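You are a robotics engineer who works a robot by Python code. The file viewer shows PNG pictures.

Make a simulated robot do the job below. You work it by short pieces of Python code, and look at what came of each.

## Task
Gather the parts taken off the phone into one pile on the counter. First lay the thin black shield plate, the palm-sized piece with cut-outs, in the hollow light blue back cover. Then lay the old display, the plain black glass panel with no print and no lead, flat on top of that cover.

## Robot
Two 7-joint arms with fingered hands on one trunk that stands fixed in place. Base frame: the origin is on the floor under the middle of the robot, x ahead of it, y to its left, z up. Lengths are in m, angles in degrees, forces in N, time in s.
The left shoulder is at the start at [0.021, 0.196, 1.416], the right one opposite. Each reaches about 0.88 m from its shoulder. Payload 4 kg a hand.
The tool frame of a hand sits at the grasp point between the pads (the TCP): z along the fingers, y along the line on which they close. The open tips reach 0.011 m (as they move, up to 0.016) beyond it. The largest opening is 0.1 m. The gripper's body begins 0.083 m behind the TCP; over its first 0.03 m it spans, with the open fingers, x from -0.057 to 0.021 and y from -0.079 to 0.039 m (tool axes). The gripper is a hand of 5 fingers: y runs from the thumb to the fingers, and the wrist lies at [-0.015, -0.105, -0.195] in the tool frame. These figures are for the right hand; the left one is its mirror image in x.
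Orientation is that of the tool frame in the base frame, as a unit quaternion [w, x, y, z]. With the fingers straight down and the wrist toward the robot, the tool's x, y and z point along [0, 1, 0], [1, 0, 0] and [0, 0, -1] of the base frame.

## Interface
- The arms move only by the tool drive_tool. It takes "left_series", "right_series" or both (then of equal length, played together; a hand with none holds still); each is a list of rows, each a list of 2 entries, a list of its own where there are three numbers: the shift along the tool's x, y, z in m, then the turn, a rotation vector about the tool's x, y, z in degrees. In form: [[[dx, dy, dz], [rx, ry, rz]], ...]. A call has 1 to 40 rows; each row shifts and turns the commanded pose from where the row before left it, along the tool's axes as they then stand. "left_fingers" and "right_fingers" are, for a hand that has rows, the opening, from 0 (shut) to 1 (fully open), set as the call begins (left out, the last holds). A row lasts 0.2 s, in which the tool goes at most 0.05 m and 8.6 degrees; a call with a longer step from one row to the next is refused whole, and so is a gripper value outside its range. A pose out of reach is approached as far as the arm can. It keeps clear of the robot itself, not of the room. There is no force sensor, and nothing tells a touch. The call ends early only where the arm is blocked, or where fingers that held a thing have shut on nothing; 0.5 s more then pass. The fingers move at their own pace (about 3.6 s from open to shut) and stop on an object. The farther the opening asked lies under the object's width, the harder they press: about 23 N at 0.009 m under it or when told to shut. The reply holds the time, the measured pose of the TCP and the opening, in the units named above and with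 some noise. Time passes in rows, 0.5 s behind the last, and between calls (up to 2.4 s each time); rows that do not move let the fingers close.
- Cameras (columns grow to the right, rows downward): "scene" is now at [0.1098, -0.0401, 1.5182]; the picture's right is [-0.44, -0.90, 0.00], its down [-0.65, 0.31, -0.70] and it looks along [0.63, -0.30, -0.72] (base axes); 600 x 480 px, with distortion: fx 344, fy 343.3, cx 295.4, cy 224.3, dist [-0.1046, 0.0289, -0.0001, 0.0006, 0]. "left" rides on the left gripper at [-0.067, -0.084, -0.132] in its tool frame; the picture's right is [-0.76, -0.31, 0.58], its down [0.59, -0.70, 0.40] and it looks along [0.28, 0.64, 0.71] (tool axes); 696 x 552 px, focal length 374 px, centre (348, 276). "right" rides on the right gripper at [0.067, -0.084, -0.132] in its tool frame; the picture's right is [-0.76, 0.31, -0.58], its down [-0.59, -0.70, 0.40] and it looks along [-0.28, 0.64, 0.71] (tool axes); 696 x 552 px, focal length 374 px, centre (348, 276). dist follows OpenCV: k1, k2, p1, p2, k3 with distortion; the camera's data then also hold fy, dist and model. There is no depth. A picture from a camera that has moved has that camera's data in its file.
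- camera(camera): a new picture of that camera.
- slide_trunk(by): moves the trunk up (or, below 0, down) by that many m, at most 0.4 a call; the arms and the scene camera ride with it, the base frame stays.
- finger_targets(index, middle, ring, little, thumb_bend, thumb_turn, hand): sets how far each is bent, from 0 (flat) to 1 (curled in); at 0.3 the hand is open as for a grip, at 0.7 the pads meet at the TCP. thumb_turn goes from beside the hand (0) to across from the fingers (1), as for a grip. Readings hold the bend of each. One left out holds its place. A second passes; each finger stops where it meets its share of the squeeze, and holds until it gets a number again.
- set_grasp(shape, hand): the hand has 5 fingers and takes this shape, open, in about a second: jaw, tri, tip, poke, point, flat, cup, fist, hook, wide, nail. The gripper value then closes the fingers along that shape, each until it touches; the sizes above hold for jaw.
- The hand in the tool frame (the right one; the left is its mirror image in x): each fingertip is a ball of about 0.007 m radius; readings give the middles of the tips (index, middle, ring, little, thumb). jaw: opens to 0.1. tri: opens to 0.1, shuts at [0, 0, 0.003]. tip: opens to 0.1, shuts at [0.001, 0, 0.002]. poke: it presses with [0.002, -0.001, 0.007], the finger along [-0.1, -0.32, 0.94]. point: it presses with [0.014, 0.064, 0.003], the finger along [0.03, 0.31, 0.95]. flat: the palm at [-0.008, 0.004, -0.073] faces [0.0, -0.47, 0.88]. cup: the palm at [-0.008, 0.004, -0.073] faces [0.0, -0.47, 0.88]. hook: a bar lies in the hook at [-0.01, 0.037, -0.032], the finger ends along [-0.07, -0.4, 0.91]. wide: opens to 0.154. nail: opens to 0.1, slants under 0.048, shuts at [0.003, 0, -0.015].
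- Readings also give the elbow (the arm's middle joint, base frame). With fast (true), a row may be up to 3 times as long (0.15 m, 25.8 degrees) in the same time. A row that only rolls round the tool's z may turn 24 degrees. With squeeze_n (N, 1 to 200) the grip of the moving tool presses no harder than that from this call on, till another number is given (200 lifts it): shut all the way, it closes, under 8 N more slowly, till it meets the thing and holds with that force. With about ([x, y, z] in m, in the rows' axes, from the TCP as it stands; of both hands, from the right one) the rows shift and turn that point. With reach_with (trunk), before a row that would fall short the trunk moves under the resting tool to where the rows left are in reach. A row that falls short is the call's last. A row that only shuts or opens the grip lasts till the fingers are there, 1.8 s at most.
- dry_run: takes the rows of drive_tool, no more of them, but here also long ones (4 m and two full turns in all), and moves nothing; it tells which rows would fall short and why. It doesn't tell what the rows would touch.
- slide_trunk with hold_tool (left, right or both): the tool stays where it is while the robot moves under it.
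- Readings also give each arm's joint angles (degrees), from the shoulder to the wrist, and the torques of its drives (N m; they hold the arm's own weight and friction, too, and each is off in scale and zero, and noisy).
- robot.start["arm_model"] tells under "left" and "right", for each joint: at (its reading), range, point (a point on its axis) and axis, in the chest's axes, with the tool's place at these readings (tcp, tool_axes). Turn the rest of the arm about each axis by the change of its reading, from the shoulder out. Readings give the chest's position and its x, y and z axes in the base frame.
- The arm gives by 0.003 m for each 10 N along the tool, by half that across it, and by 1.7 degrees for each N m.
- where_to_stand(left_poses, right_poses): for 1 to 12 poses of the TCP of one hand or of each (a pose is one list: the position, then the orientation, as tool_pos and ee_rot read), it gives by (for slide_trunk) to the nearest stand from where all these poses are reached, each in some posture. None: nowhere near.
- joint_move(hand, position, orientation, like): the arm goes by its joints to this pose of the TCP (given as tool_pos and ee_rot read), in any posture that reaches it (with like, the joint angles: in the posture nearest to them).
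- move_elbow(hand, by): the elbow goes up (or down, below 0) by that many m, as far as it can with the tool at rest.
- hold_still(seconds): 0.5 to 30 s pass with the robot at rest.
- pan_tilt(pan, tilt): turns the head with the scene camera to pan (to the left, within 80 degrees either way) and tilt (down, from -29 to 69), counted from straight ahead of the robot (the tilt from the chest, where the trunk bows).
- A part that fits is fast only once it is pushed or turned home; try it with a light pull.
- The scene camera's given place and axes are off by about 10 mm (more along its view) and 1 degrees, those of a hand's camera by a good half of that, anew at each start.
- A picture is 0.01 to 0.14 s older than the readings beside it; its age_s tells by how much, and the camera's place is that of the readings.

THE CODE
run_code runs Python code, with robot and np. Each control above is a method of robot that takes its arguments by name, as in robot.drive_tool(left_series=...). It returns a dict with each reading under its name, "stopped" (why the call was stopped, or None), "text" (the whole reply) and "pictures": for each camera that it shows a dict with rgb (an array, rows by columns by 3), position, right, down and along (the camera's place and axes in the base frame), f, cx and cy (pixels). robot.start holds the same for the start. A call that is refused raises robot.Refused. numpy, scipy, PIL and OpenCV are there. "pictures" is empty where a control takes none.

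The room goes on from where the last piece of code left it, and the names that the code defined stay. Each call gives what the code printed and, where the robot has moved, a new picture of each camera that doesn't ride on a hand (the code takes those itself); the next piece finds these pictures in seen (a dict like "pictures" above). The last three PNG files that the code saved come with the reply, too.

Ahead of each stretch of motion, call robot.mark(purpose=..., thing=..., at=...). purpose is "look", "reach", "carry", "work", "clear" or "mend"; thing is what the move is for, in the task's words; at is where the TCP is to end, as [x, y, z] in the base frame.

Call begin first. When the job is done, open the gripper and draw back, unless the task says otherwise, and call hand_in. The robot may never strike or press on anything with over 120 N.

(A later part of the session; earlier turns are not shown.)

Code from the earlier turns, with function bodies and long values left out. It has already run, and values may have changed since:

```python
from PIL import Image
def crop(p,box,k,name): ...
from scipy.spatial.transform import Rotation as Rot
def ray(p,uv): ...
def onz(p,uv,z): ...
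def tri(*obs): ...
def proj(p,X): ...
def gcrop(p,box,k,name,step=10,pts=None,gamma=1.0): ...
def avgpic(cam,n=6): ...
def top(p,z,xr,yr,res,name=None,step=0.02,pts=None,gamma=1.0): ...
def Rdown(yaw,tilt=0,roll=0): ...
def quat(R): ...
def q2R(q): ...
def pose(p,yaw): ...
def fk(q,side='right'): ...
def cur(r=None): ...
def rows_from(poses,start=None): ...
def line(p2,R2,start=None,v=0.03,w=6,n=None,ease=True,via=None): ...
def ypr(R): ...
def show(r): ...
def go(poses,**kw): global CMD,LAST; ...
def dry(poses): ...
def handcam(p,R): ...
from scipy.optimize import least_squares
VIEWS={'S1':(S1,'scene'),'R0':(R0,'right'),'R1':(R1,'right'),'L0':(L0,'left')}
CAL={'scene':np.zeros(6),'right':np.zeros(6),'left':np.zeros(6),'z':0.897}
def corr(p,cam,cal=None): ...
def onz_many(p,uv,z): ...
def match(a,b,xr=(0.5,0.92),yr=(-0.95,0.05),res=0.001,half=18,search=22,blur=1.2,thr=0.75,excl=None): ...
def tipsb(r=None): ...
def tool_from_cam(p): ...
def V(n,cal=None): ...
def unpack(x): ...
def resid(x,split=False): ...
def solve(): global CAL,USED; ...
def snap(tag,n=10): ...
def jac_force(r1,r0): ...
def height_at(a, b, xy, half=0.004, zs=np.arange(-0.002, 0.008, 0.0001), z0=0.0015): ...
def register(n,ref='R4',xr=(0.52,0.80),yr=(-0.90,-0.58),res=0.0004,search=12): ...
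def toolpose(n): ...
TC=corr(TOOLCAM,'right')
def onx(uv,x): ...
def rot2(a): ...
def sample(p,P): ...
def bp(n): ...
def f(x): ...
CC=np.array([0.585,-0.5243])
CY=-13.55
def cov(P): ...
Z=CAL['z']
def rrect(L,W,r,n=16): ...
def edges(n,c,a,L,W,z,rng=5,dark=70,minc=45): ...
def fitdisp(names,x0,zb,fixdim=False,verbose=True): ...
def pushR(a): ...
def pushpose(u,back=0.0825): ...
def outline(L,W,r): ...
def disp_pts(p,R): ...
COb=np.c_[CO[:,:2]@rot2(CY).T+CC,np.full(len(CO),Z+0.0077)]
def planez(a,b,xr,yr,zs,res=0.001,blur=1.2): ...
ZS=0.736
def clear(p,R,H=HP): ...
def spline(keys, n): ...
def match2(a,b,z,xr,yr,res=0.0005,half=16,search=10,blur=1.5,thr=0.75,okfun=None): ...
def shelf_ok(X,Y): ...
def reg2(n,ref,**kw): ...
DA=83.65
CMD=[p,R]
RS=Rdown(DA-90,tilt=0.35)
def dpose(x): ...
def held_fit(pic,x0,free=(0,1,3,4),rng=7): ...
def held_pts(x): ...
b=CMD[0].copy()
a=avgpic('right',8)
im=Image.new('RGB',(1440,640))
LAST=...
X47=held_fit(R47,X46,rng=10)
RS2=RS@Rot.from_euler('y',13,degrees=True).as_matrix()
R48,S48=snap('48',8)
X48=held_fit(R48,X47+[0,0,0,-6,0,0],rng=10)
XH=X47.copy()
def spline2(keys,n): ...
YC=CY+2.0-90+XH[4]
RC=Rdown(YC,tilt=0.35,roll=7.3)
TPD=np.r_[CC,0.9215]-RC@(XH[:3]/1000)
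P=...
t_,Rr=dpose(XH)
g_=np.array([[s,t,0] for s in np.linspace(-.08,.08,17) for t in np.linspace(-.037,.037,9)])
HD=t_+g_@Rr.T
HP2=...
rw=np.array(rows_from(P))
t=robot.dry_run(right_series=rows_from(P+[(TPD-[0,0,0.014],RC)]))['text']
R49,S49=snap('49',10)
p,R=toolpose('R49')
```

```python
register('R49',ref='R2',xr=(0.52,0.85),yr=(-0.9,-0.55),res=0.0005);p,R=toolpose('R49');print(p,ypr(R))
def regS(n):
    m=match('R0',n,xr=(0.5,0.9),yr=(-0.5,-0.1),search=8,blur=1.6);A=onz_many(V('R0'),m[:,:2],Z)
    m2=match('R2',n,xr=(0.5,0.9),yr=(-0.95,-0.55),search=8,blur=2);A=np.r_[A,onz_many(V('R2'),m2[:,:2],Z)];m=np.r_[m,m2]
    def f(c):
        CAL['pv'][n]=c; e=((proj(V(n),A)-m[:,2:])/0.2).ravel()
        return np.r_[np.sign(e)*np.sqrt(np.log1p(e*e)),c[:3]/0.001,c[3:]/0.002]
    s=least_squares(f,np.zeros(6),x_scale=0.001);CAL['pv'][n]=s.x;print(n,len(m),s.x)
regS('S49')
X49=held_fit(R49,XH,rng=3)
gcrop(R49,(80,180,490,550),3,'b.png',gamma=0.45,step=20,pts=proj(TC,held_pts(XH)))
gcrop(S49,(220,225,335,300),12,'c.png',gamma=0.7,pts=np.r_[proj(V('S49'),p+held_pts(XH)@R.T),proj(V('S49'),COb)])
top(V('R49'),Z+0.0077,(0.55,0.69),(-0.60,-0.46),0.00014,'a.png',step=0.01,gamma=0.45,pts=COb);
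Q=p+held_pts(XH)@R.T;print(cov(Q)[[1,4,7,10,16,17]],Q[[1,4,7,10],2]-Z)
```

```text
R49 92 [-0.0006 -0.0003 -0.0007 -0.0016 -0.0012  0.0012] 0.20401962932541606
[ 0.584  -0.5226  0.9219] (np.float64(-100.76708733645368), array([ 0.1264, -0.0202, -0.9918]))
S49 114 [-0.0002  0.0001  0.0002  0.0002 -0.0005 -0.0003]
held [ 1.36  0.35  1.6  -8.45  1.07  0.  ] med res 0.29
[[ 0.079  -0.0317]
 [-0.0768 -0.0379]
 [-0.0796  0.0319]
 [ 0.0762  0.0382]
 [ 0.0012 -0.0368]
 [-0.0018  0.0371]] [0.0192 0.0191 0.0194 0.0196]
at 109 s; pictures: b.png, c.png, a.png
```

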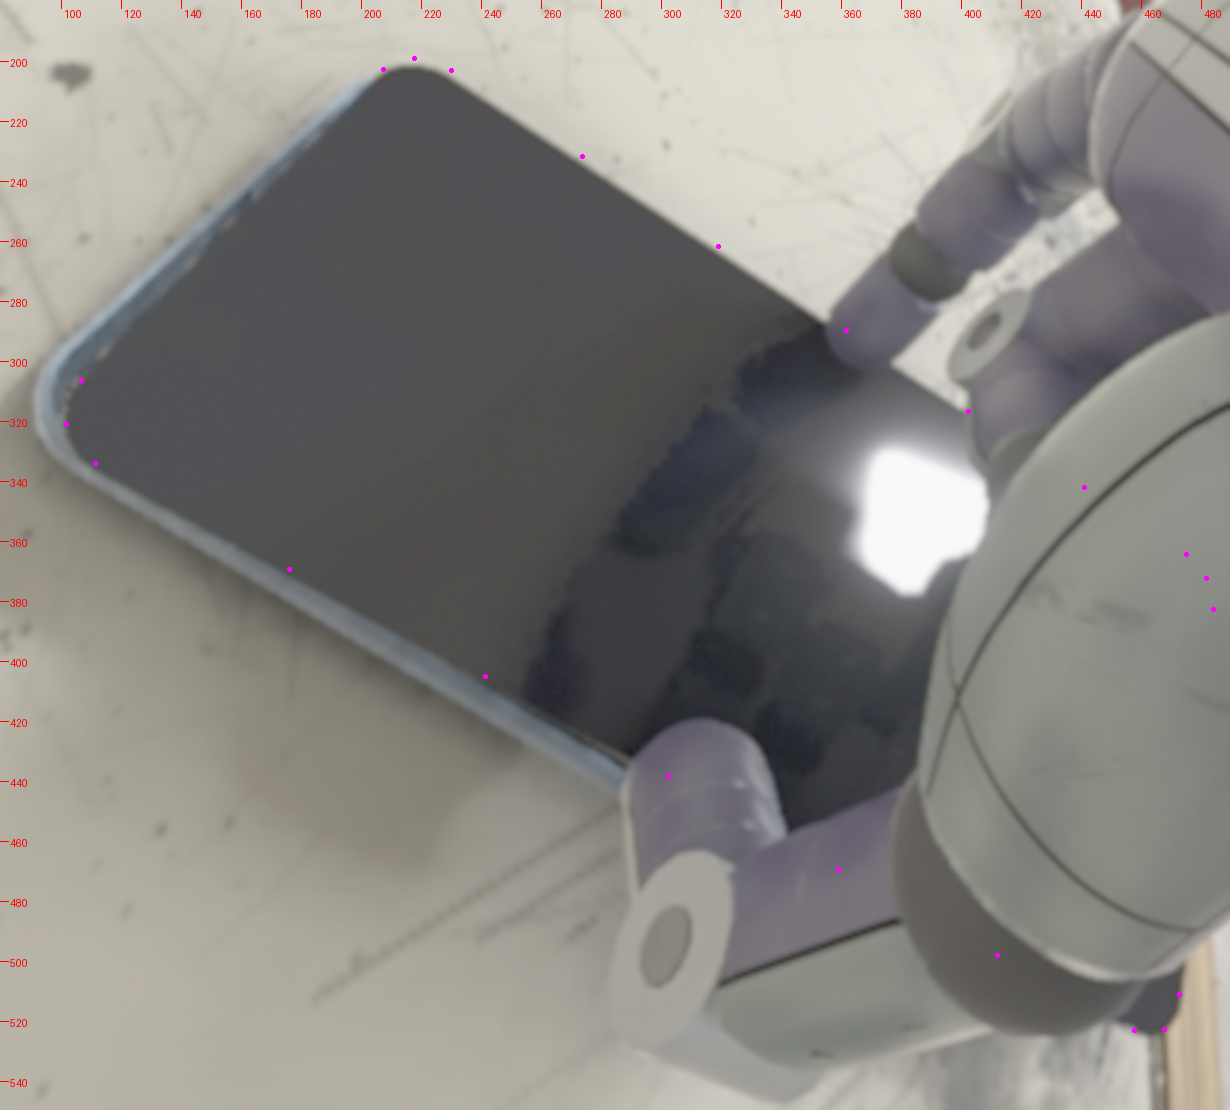

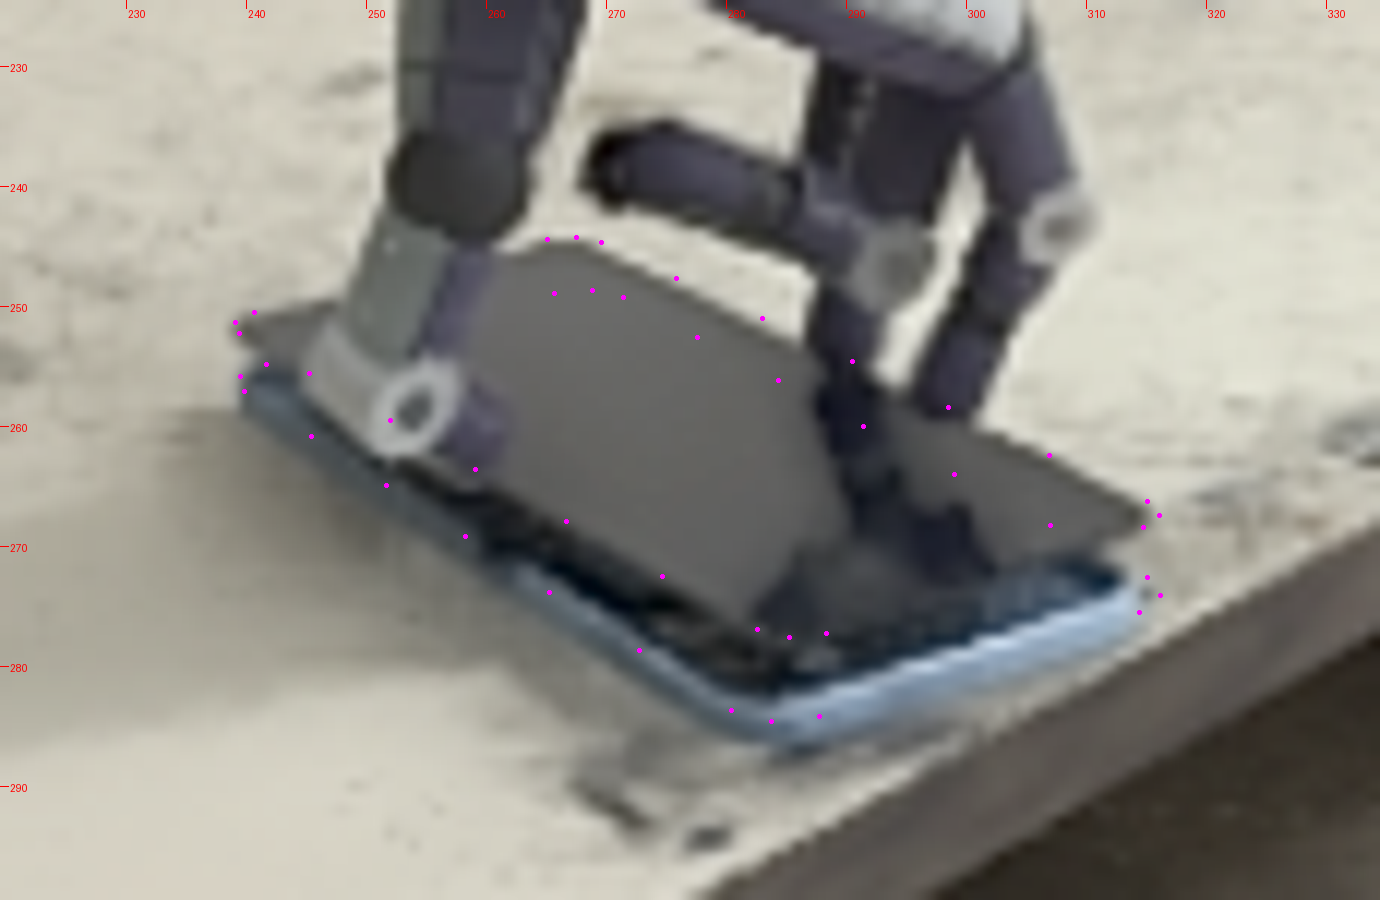

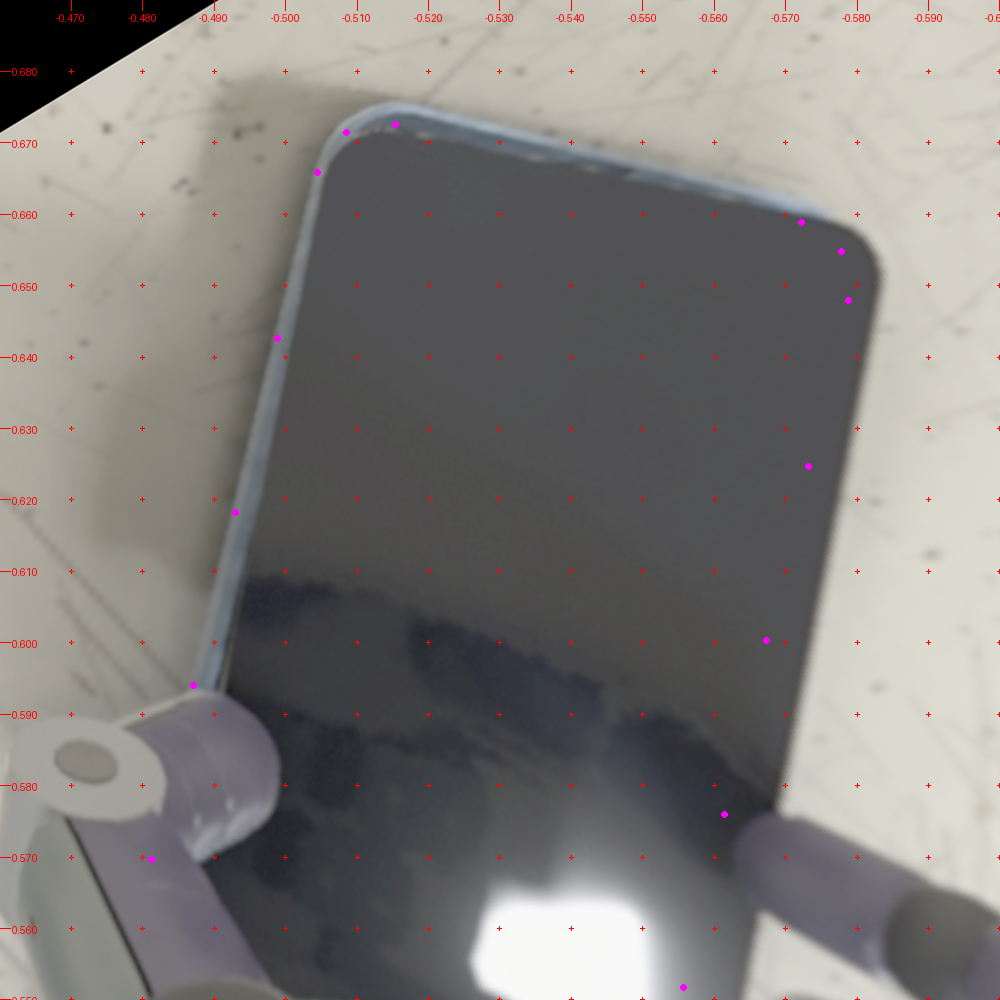

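```python
import inspect
FREE=LAST
sh=rot2(CY)@np.array([0.002,-0.0005])
TP1=np.array([0.5843+sh[0],-0.5228+sh[1],0.9130])
robot.mark(purpose='carry',thing='old display',at=[float(v) for v in TP1])
RC=CMD[1].copy()
r=go(line(TP1,RC,n=6))
print(r['stopped'], r['right_tool_pos'], r['right_finger_gap'], r['right_fingertips'])
print(jac_force(LAST,FREE))
R50,S50=snap('50')
from PIL import Image
Image.fromarray(R50['rgb'].astype(np.uint8)).resize((1392,1104),Image.LANCZOS).save('a.png')
gcrop(S50,(220,205,335,300),9,'c.png',gamma=0.8)
```

```text
t 110.2 stopped None pos [ 0.5857 -0.5255  0.9116] yaw/z (np.float64(-100.78325346569193), array([ 0.1246, -0.0178, -0.9921])) gap 0.0595
 tips tool [-0.0001  0.0369 -0.0043] [ 0.0003 -0.0387 -0.0062]  base [ 0.5782 -0.5617  0.9156] [ 0.5925 -0.4874  0.918 ]
 q [-34.5, 126.4, 36.8, 81.2, 81.0, -90.6, 119.9] tq [14.11, 9.84, 5.84, -3.53, -0.88, -0.18, 0.23] elbow [0.2562, -0.461, 1.1466] bend [0.5, 1.0, 1.0, 0.62, 0.37, 1.0]
 chest [0.0605, 0.0009, 1.0165] [0.9796, 0.0, -0.201]  cmd [ 0.5861 -0.5238  0.913 ]
None [0.5857, -0.5255, 0.9116] 0.0595 [[-0.0001, 0.0369, -0.0043], [-0.0083, -0.0162, -0.0491], [-0.0228, -0.0192, -0.0562], [-0.0406, 0.0239, -0.0162], [0.0003, -0.0387, -0.0062]]
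Jz [ 0.5052  0.228   0.2662 -0.1604 -0.1092 -0.0169  0.0131] dtau [ 0.07 -0.15 -0.02 -0.35  0.    0.03  0.  ] F ext [-0.1619  0.2189  0.0542]
None
cam-derived [ 0.5855 -0.5237  0.9115] (np.float64(-100.78822503981841), array([ 0.125 , -0.0197, -0.992 ]))
at 110 s; pictures: scene, a.png, c.png
```

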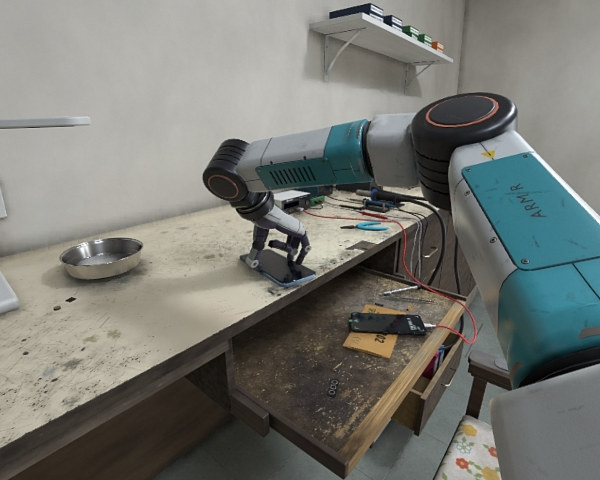

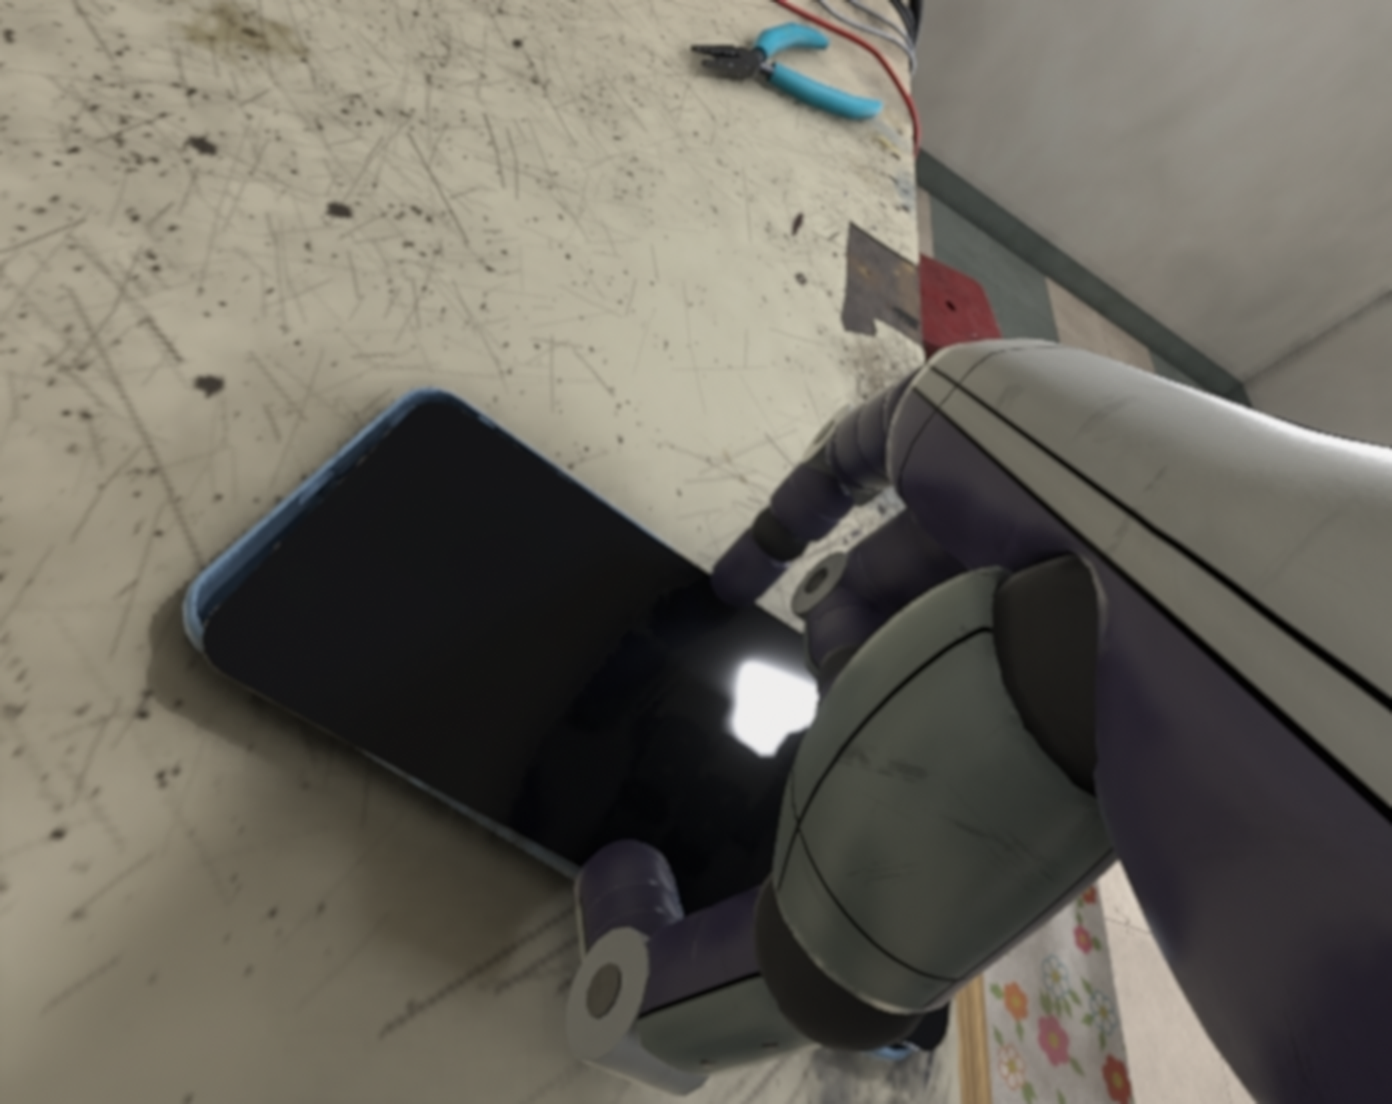

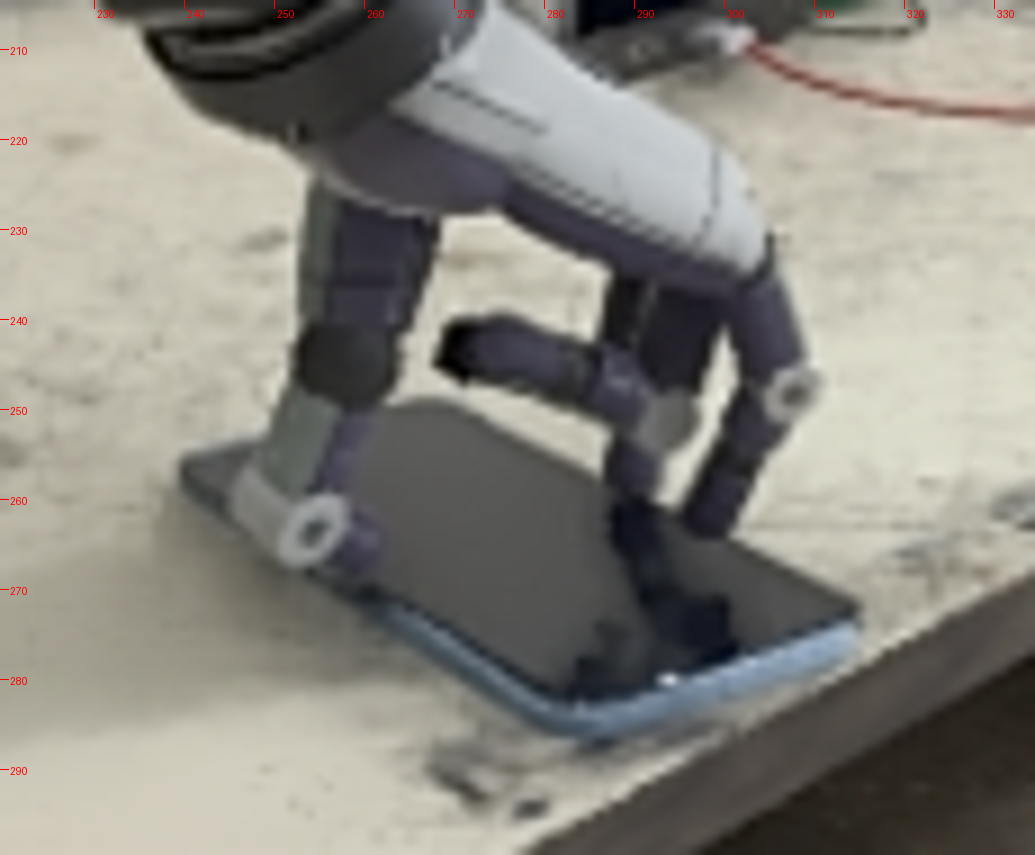

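```python
print(register('R50',ref='R2',xr=(0.52,0.85),yr=(-0.9,-0.55),res=0.0005))
tp=toolpose('R50'); print(tp)
P=held_pts(XH)
pw=P@tp[1].T+tp[0]
print('display z above counter: min/mean/max', pw[:,2].min()-Z, pw[:,2].mean()-Z, pw[:,2].max()-Z)
print(cov(pw).mean(0), cov(pw).min(0), cov(pw).max(0))
a=VIEWS['R49']['rgb'].astype(float); b=VIEWS['R50']['rgb'].astype(float)
im=np.stack([a.mean(2),b.mean(2),b.mean(2)],2)
im=(255*(im/255)**0.6).astype(np.uint8)
Image.fromarray(im[160:552,60:520]).resize((1380,1176),Image.LANCZOS).save('a.png')
top(V('R50'),Z+0.0077,(0.47,0.70),(-0.61,-0.44),0.0002,'b.png',pts=None,gamma=0.7)
```

```text
R50 90 [-0.0009  0.0004  0.0006 -0.0007 -0.0005  0.0014] 0.15918644908430277
None
(array([ 0.5848, -0.5235,  0.9122]), array([[ 0.9745, -0.1858,  0.1255],
       [-0.1847, -0.9826, -0.0202],
       [ 0.1271, -0.0035, -0.9919]]))
display z above counter: min/mean/max 0.009414006974829192 0.009584119180512385 0.009754231386195689
[ 0.0006 -0.0006] [-0.0805 -0.0405] [0.0818 0.0394]
Traceback (most recent call last):
  File "code77", line 7, in <module>
    a=VIEWS['R49']['rgb'].astype(float); b=VIEWS['R50']['rgb'].astype(float)
      ~~~~~~~~~~~~^^^^^^^
TypeError: tuple indices must be integers or slices, not str
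at 110 s; pictures: none, as the robot has not moved
```

```python
a=V('R49')['rgb'].astype(float); b=V('R50')['rgb'].astype(float)
im=np.stack([a.mean(2),b.mean(2),b.mean(2)],2)
im=(255*(im/255)**0.6).astype(np.uint8)
Image.fromarray(im[160:552,60:520]).resize((1380,1176),Image.LANCZOS).save('a.png')
_=top(V('R50'),Z+0.0085,(0.47,0.70),(-0.61,-0.44),0.0002,'b.png',pts=None,gamma=0.7)
```

```text
at 110 s; pictures: a.png, b.png
```

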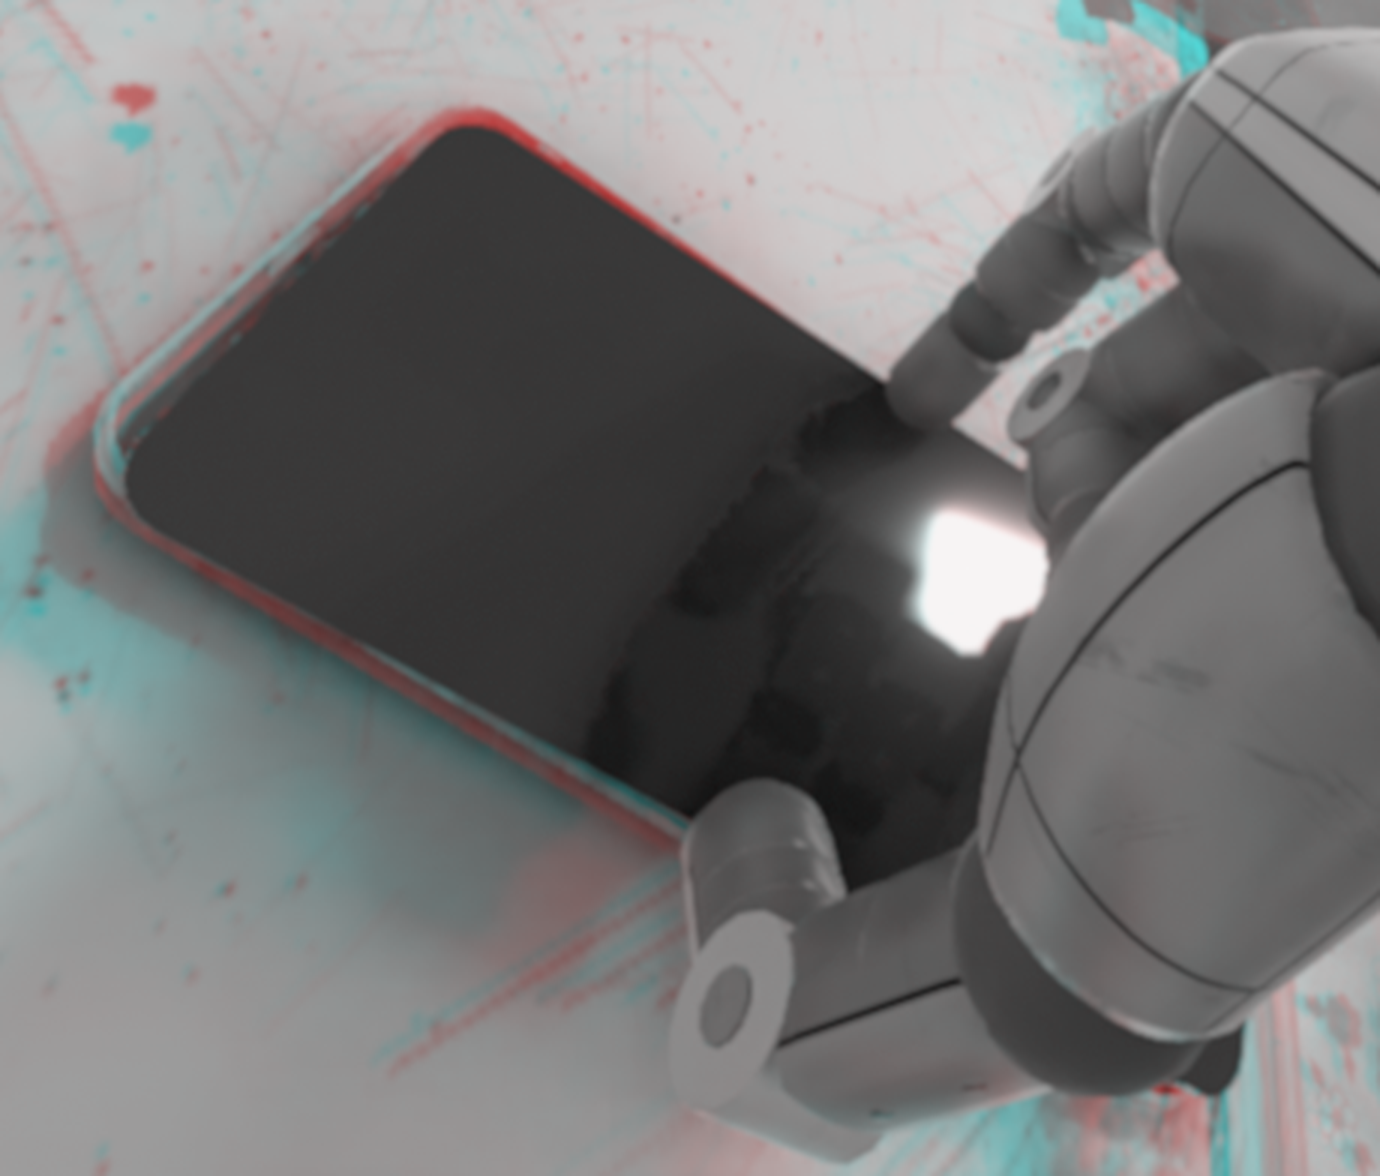

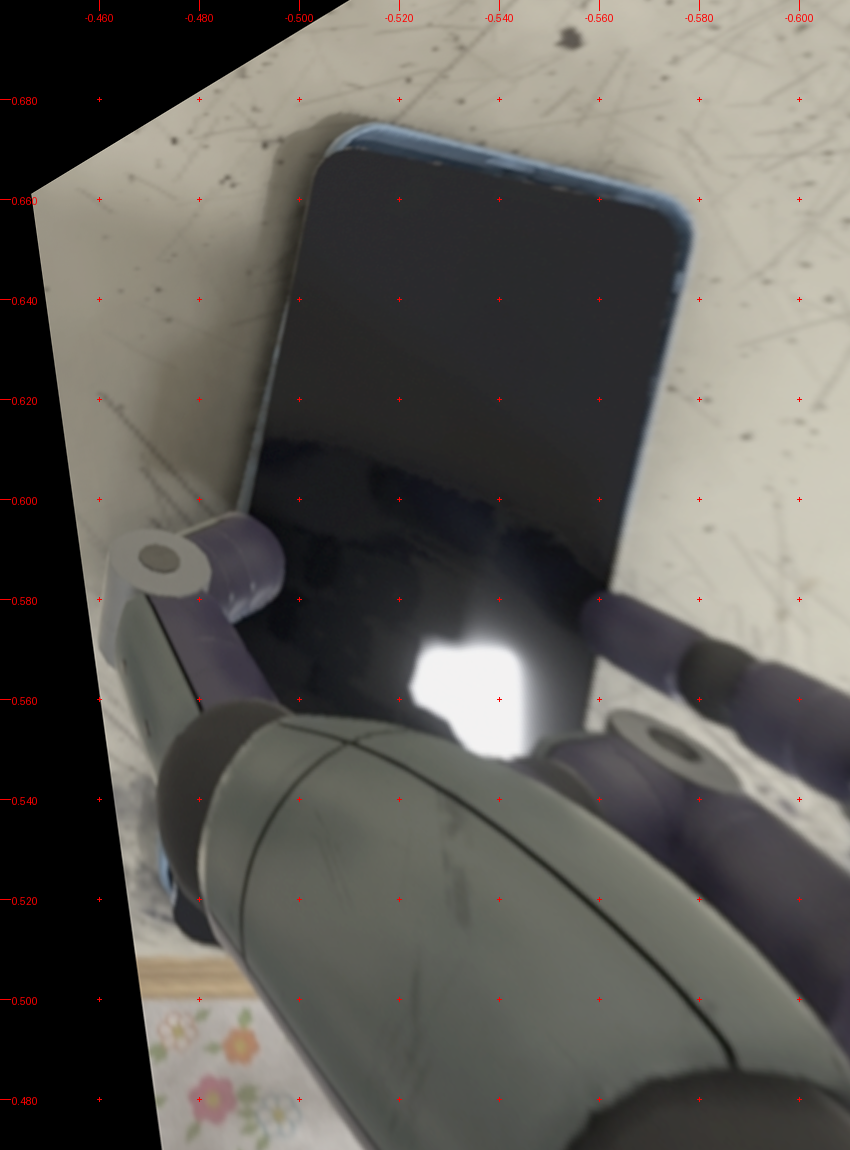

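```python
robot.mark(purpose='clear',thing='old display',at=[0.47,-0.50,1.0])
FREE=LAST
r=go([(CMD[0].copy(),RC)]*2,right_fingers=0.635)
print(jac_force(LAST,FREE), r['right_shape'])
R51,S51=snap('51')
Image.fromarray(R51['rgb'].astype(np.uint8)).resize((1392,1104),Image.LANCZOS).save('a.png')
gcrop(S51,(220,205,335,300),9,'c.png',gamma=0.8)
```

```text
t 111.1 stopped None pos [ 0.5844 -0.5247  0.9131] yaw/z (np.float64(-100.79295840706301), array([ 0.1267, -0.018 , -0.9918])) gap 0.0632
 tips tool [ 0.0003  0.0375 -0.003 ] [-0.0008 -0.0389 -0.0044]  base [ 0.5773 -0.5615  0.9159] [ 0.5903 -0.4863  0.9176]
 q [-34.4, 126.5, 36.8, 81.2, 81.0, -90.6, 119.9] tq [13.71, 9.7, 5.34, -2.97, -0.77, -0.26, 0.25] elbow [0.2562, -0.461, 1.1466] bend [0.49, 0.97, 0.98, 0.81, 0.37, 1.0]
 chest [0.0604, 0.001, 1.0165] [0.9796, 0.0, -0.2008]  cmd [ 0.5861 -0.5238  0.913 ]
Jz [ 0.5058  0.228   0.2663 -0.1609 -0.1096 -0.0166  0.0132] dtau [-0.4  -0.14 -0.5   0.56  0.11 -0.08  0.02] F ext [ 0.4596 -0.0734  0.964 ]
None nail
cam-derived [ 0.5854 -0.5245  0.913 ] (np.float64(-100.714654378191), array([ 0.1253, -0.0206, -0.9919]))
at 111 s; pictures: scene, a.png, c.png
```

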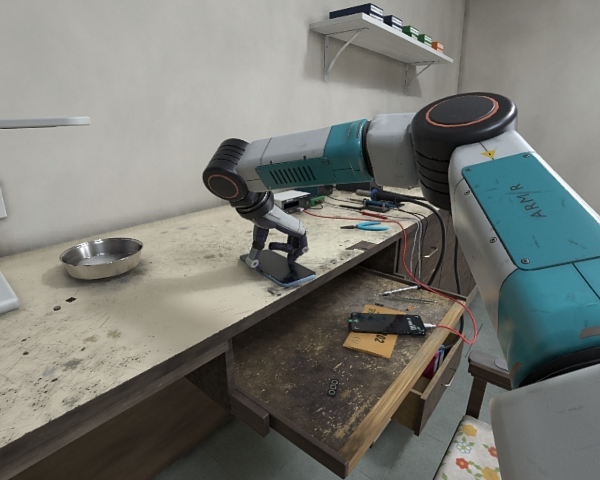

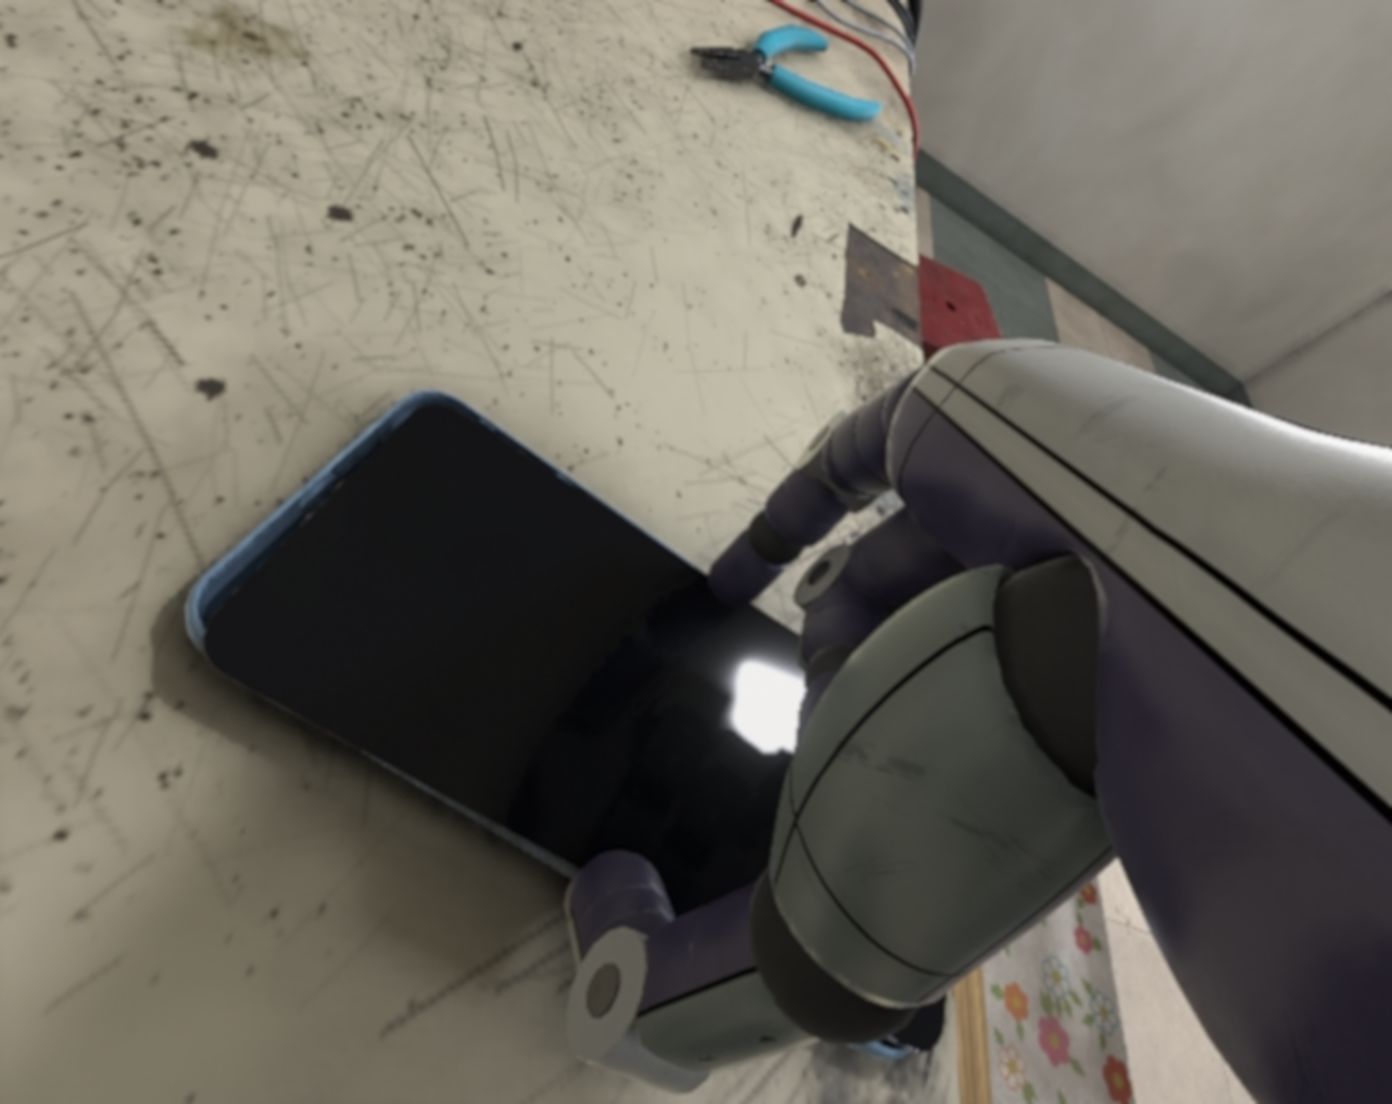

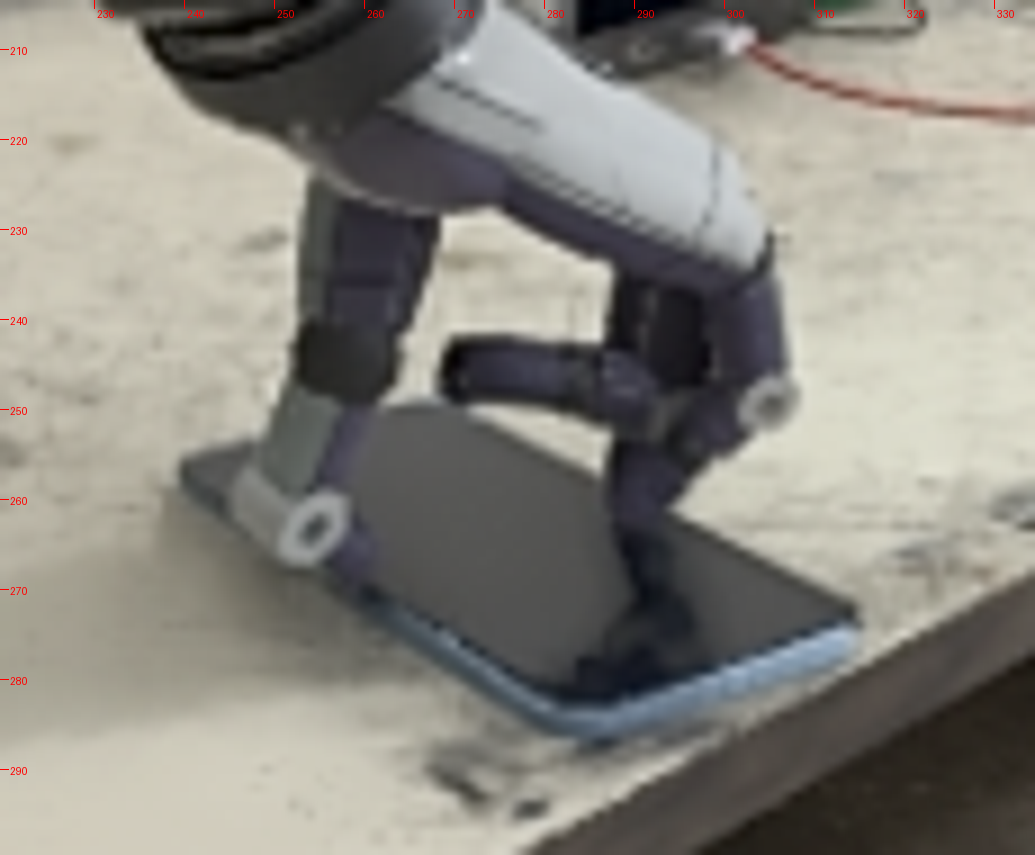

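```python
p0=CMD[0].copy()
ups=[0.001,0.003,0.006,0.011,0.019]
poses=[(p0+np.array([0,0,u]),RC) for u in ups]
PE=np.array([0.495,-0.49,1.01])
# smooth curve up and back
a=poses[-1][0]; c=a+np.array([0,0,0.06])
for s in [0.12,0.27,0.44,0.61,0.76,0.88,0.96,1.0]:
    poses.append(((1-s)**2*a+2*s*(1-s)*c+s*s*PE,RC))
print(np.round([p for p,_ in poses],4))
print(dry(poses))
```

```text
[[ 0.5861 -0.5238  0.914 ]
 [ 0.5861 -0.5238  0.916 ]
 [ 0.5861 -0.5238  0.919 ]
 [ 0.5861 -0.5238  0.924 ]
 [ 0.5861 -0.5238  0.932 ]
 [ 0.5848 -0.5233  0.9458]
 [ 0.5795 -0.5213  0.9613]
 [ 0.5685 -0.5172  0.9767]
 [ 0.5522 -0.5112  0.9896]
 [ 0.5335 -0.5043  0.9989]
 [ 0.5156 -0.4976  1.0051]
 [ 0.5021 -0.4926  1.0085]
 [ 0.495  -0.49    1.01  ]]
every row is in reach
right fingertips at the last pose, as now bent (base frame): [[0.487, -0.528, 1.012], [0.485, -0.475, 1.048], [0.47, -0.467, 1.054], [0.456, -0.481, 1.031], [0.502, -0.453, 1.013]]
None
at 111 s; pictures: scene
```

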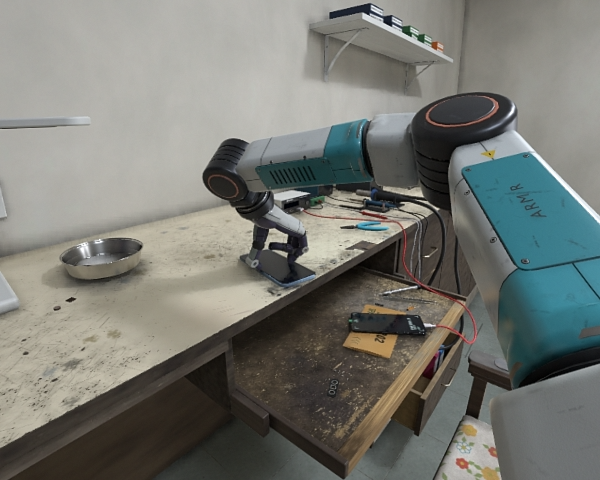

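```python
poses2=[(p0+np.array([0,0,u]),RC) for u in [0.0025,0.006,0.011,0.019]]+poses[5:]
robot.mark(purpose='clear',thing='old display',at=[float(v) for v in PE])
r=go(poses2,right_fingers=1.0)
R52,S52=snap('52')
Image.fromarray(R52['rgb'].astype(np.uint8)).resize((1392,1104),Image.LANCZOS).save('a.png')
gcrop(S52,(220,225,335,300),10,'c.png',gamma=0.8)
register('R52',ref='R2',xr=(0.52,0.85),yr=(-0.9,-0.55),res=0.0005)
_=top(V('R52'),Z+0.0085,(0.47,0.70),(-0.61,-0.44),0.0002,'b.png',pts=None,gamma=0.7)
```

```text
t 114.0 stopped None pos [ 0.4949 -0.4923  1.0085] yaw/z (np.float64(-100.78223074744194), array([ 0.1265, -0.018 , -0.9918])) gap 0.1003
 tips tool [ 0.001   0.0556 -0.0005] [-0.0004 -0.0586  0.0027]  base [ 0.4854 -0.5471  1.0088] [ 0.5058 -0.4347  1.0061]
 q [-7.9, 122.7, 27.2, 99.2, 86.0, -103.1, 121.7] tq [9.7, 12.77, 6.29, -3.46, -0.73, -0.36, 0.19] elbow [0.1676, -0.478, 1.1904] bend [0.3, 0.92, 0.94, 0.96, 0.27, 0.98]
 chest [0.0602, 0.0004, 1.0165] [0.9798, 0.0, -0.2002]  cmd [ 0.495 -0.49   1.01 ]
cam-derived [ 0.4936 -0.4907  1.0085] (np.float64(-100.58671816855718), array([ 0.1244, -0.0192, -0.992 ]))
R52 113 [-0.0009 -0.0002  0.0005 -0.0015 -0.0036 -0.0017] 0.14917591735413205
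at 114 s; pictures: scene, a.png, c.png, b.png
```

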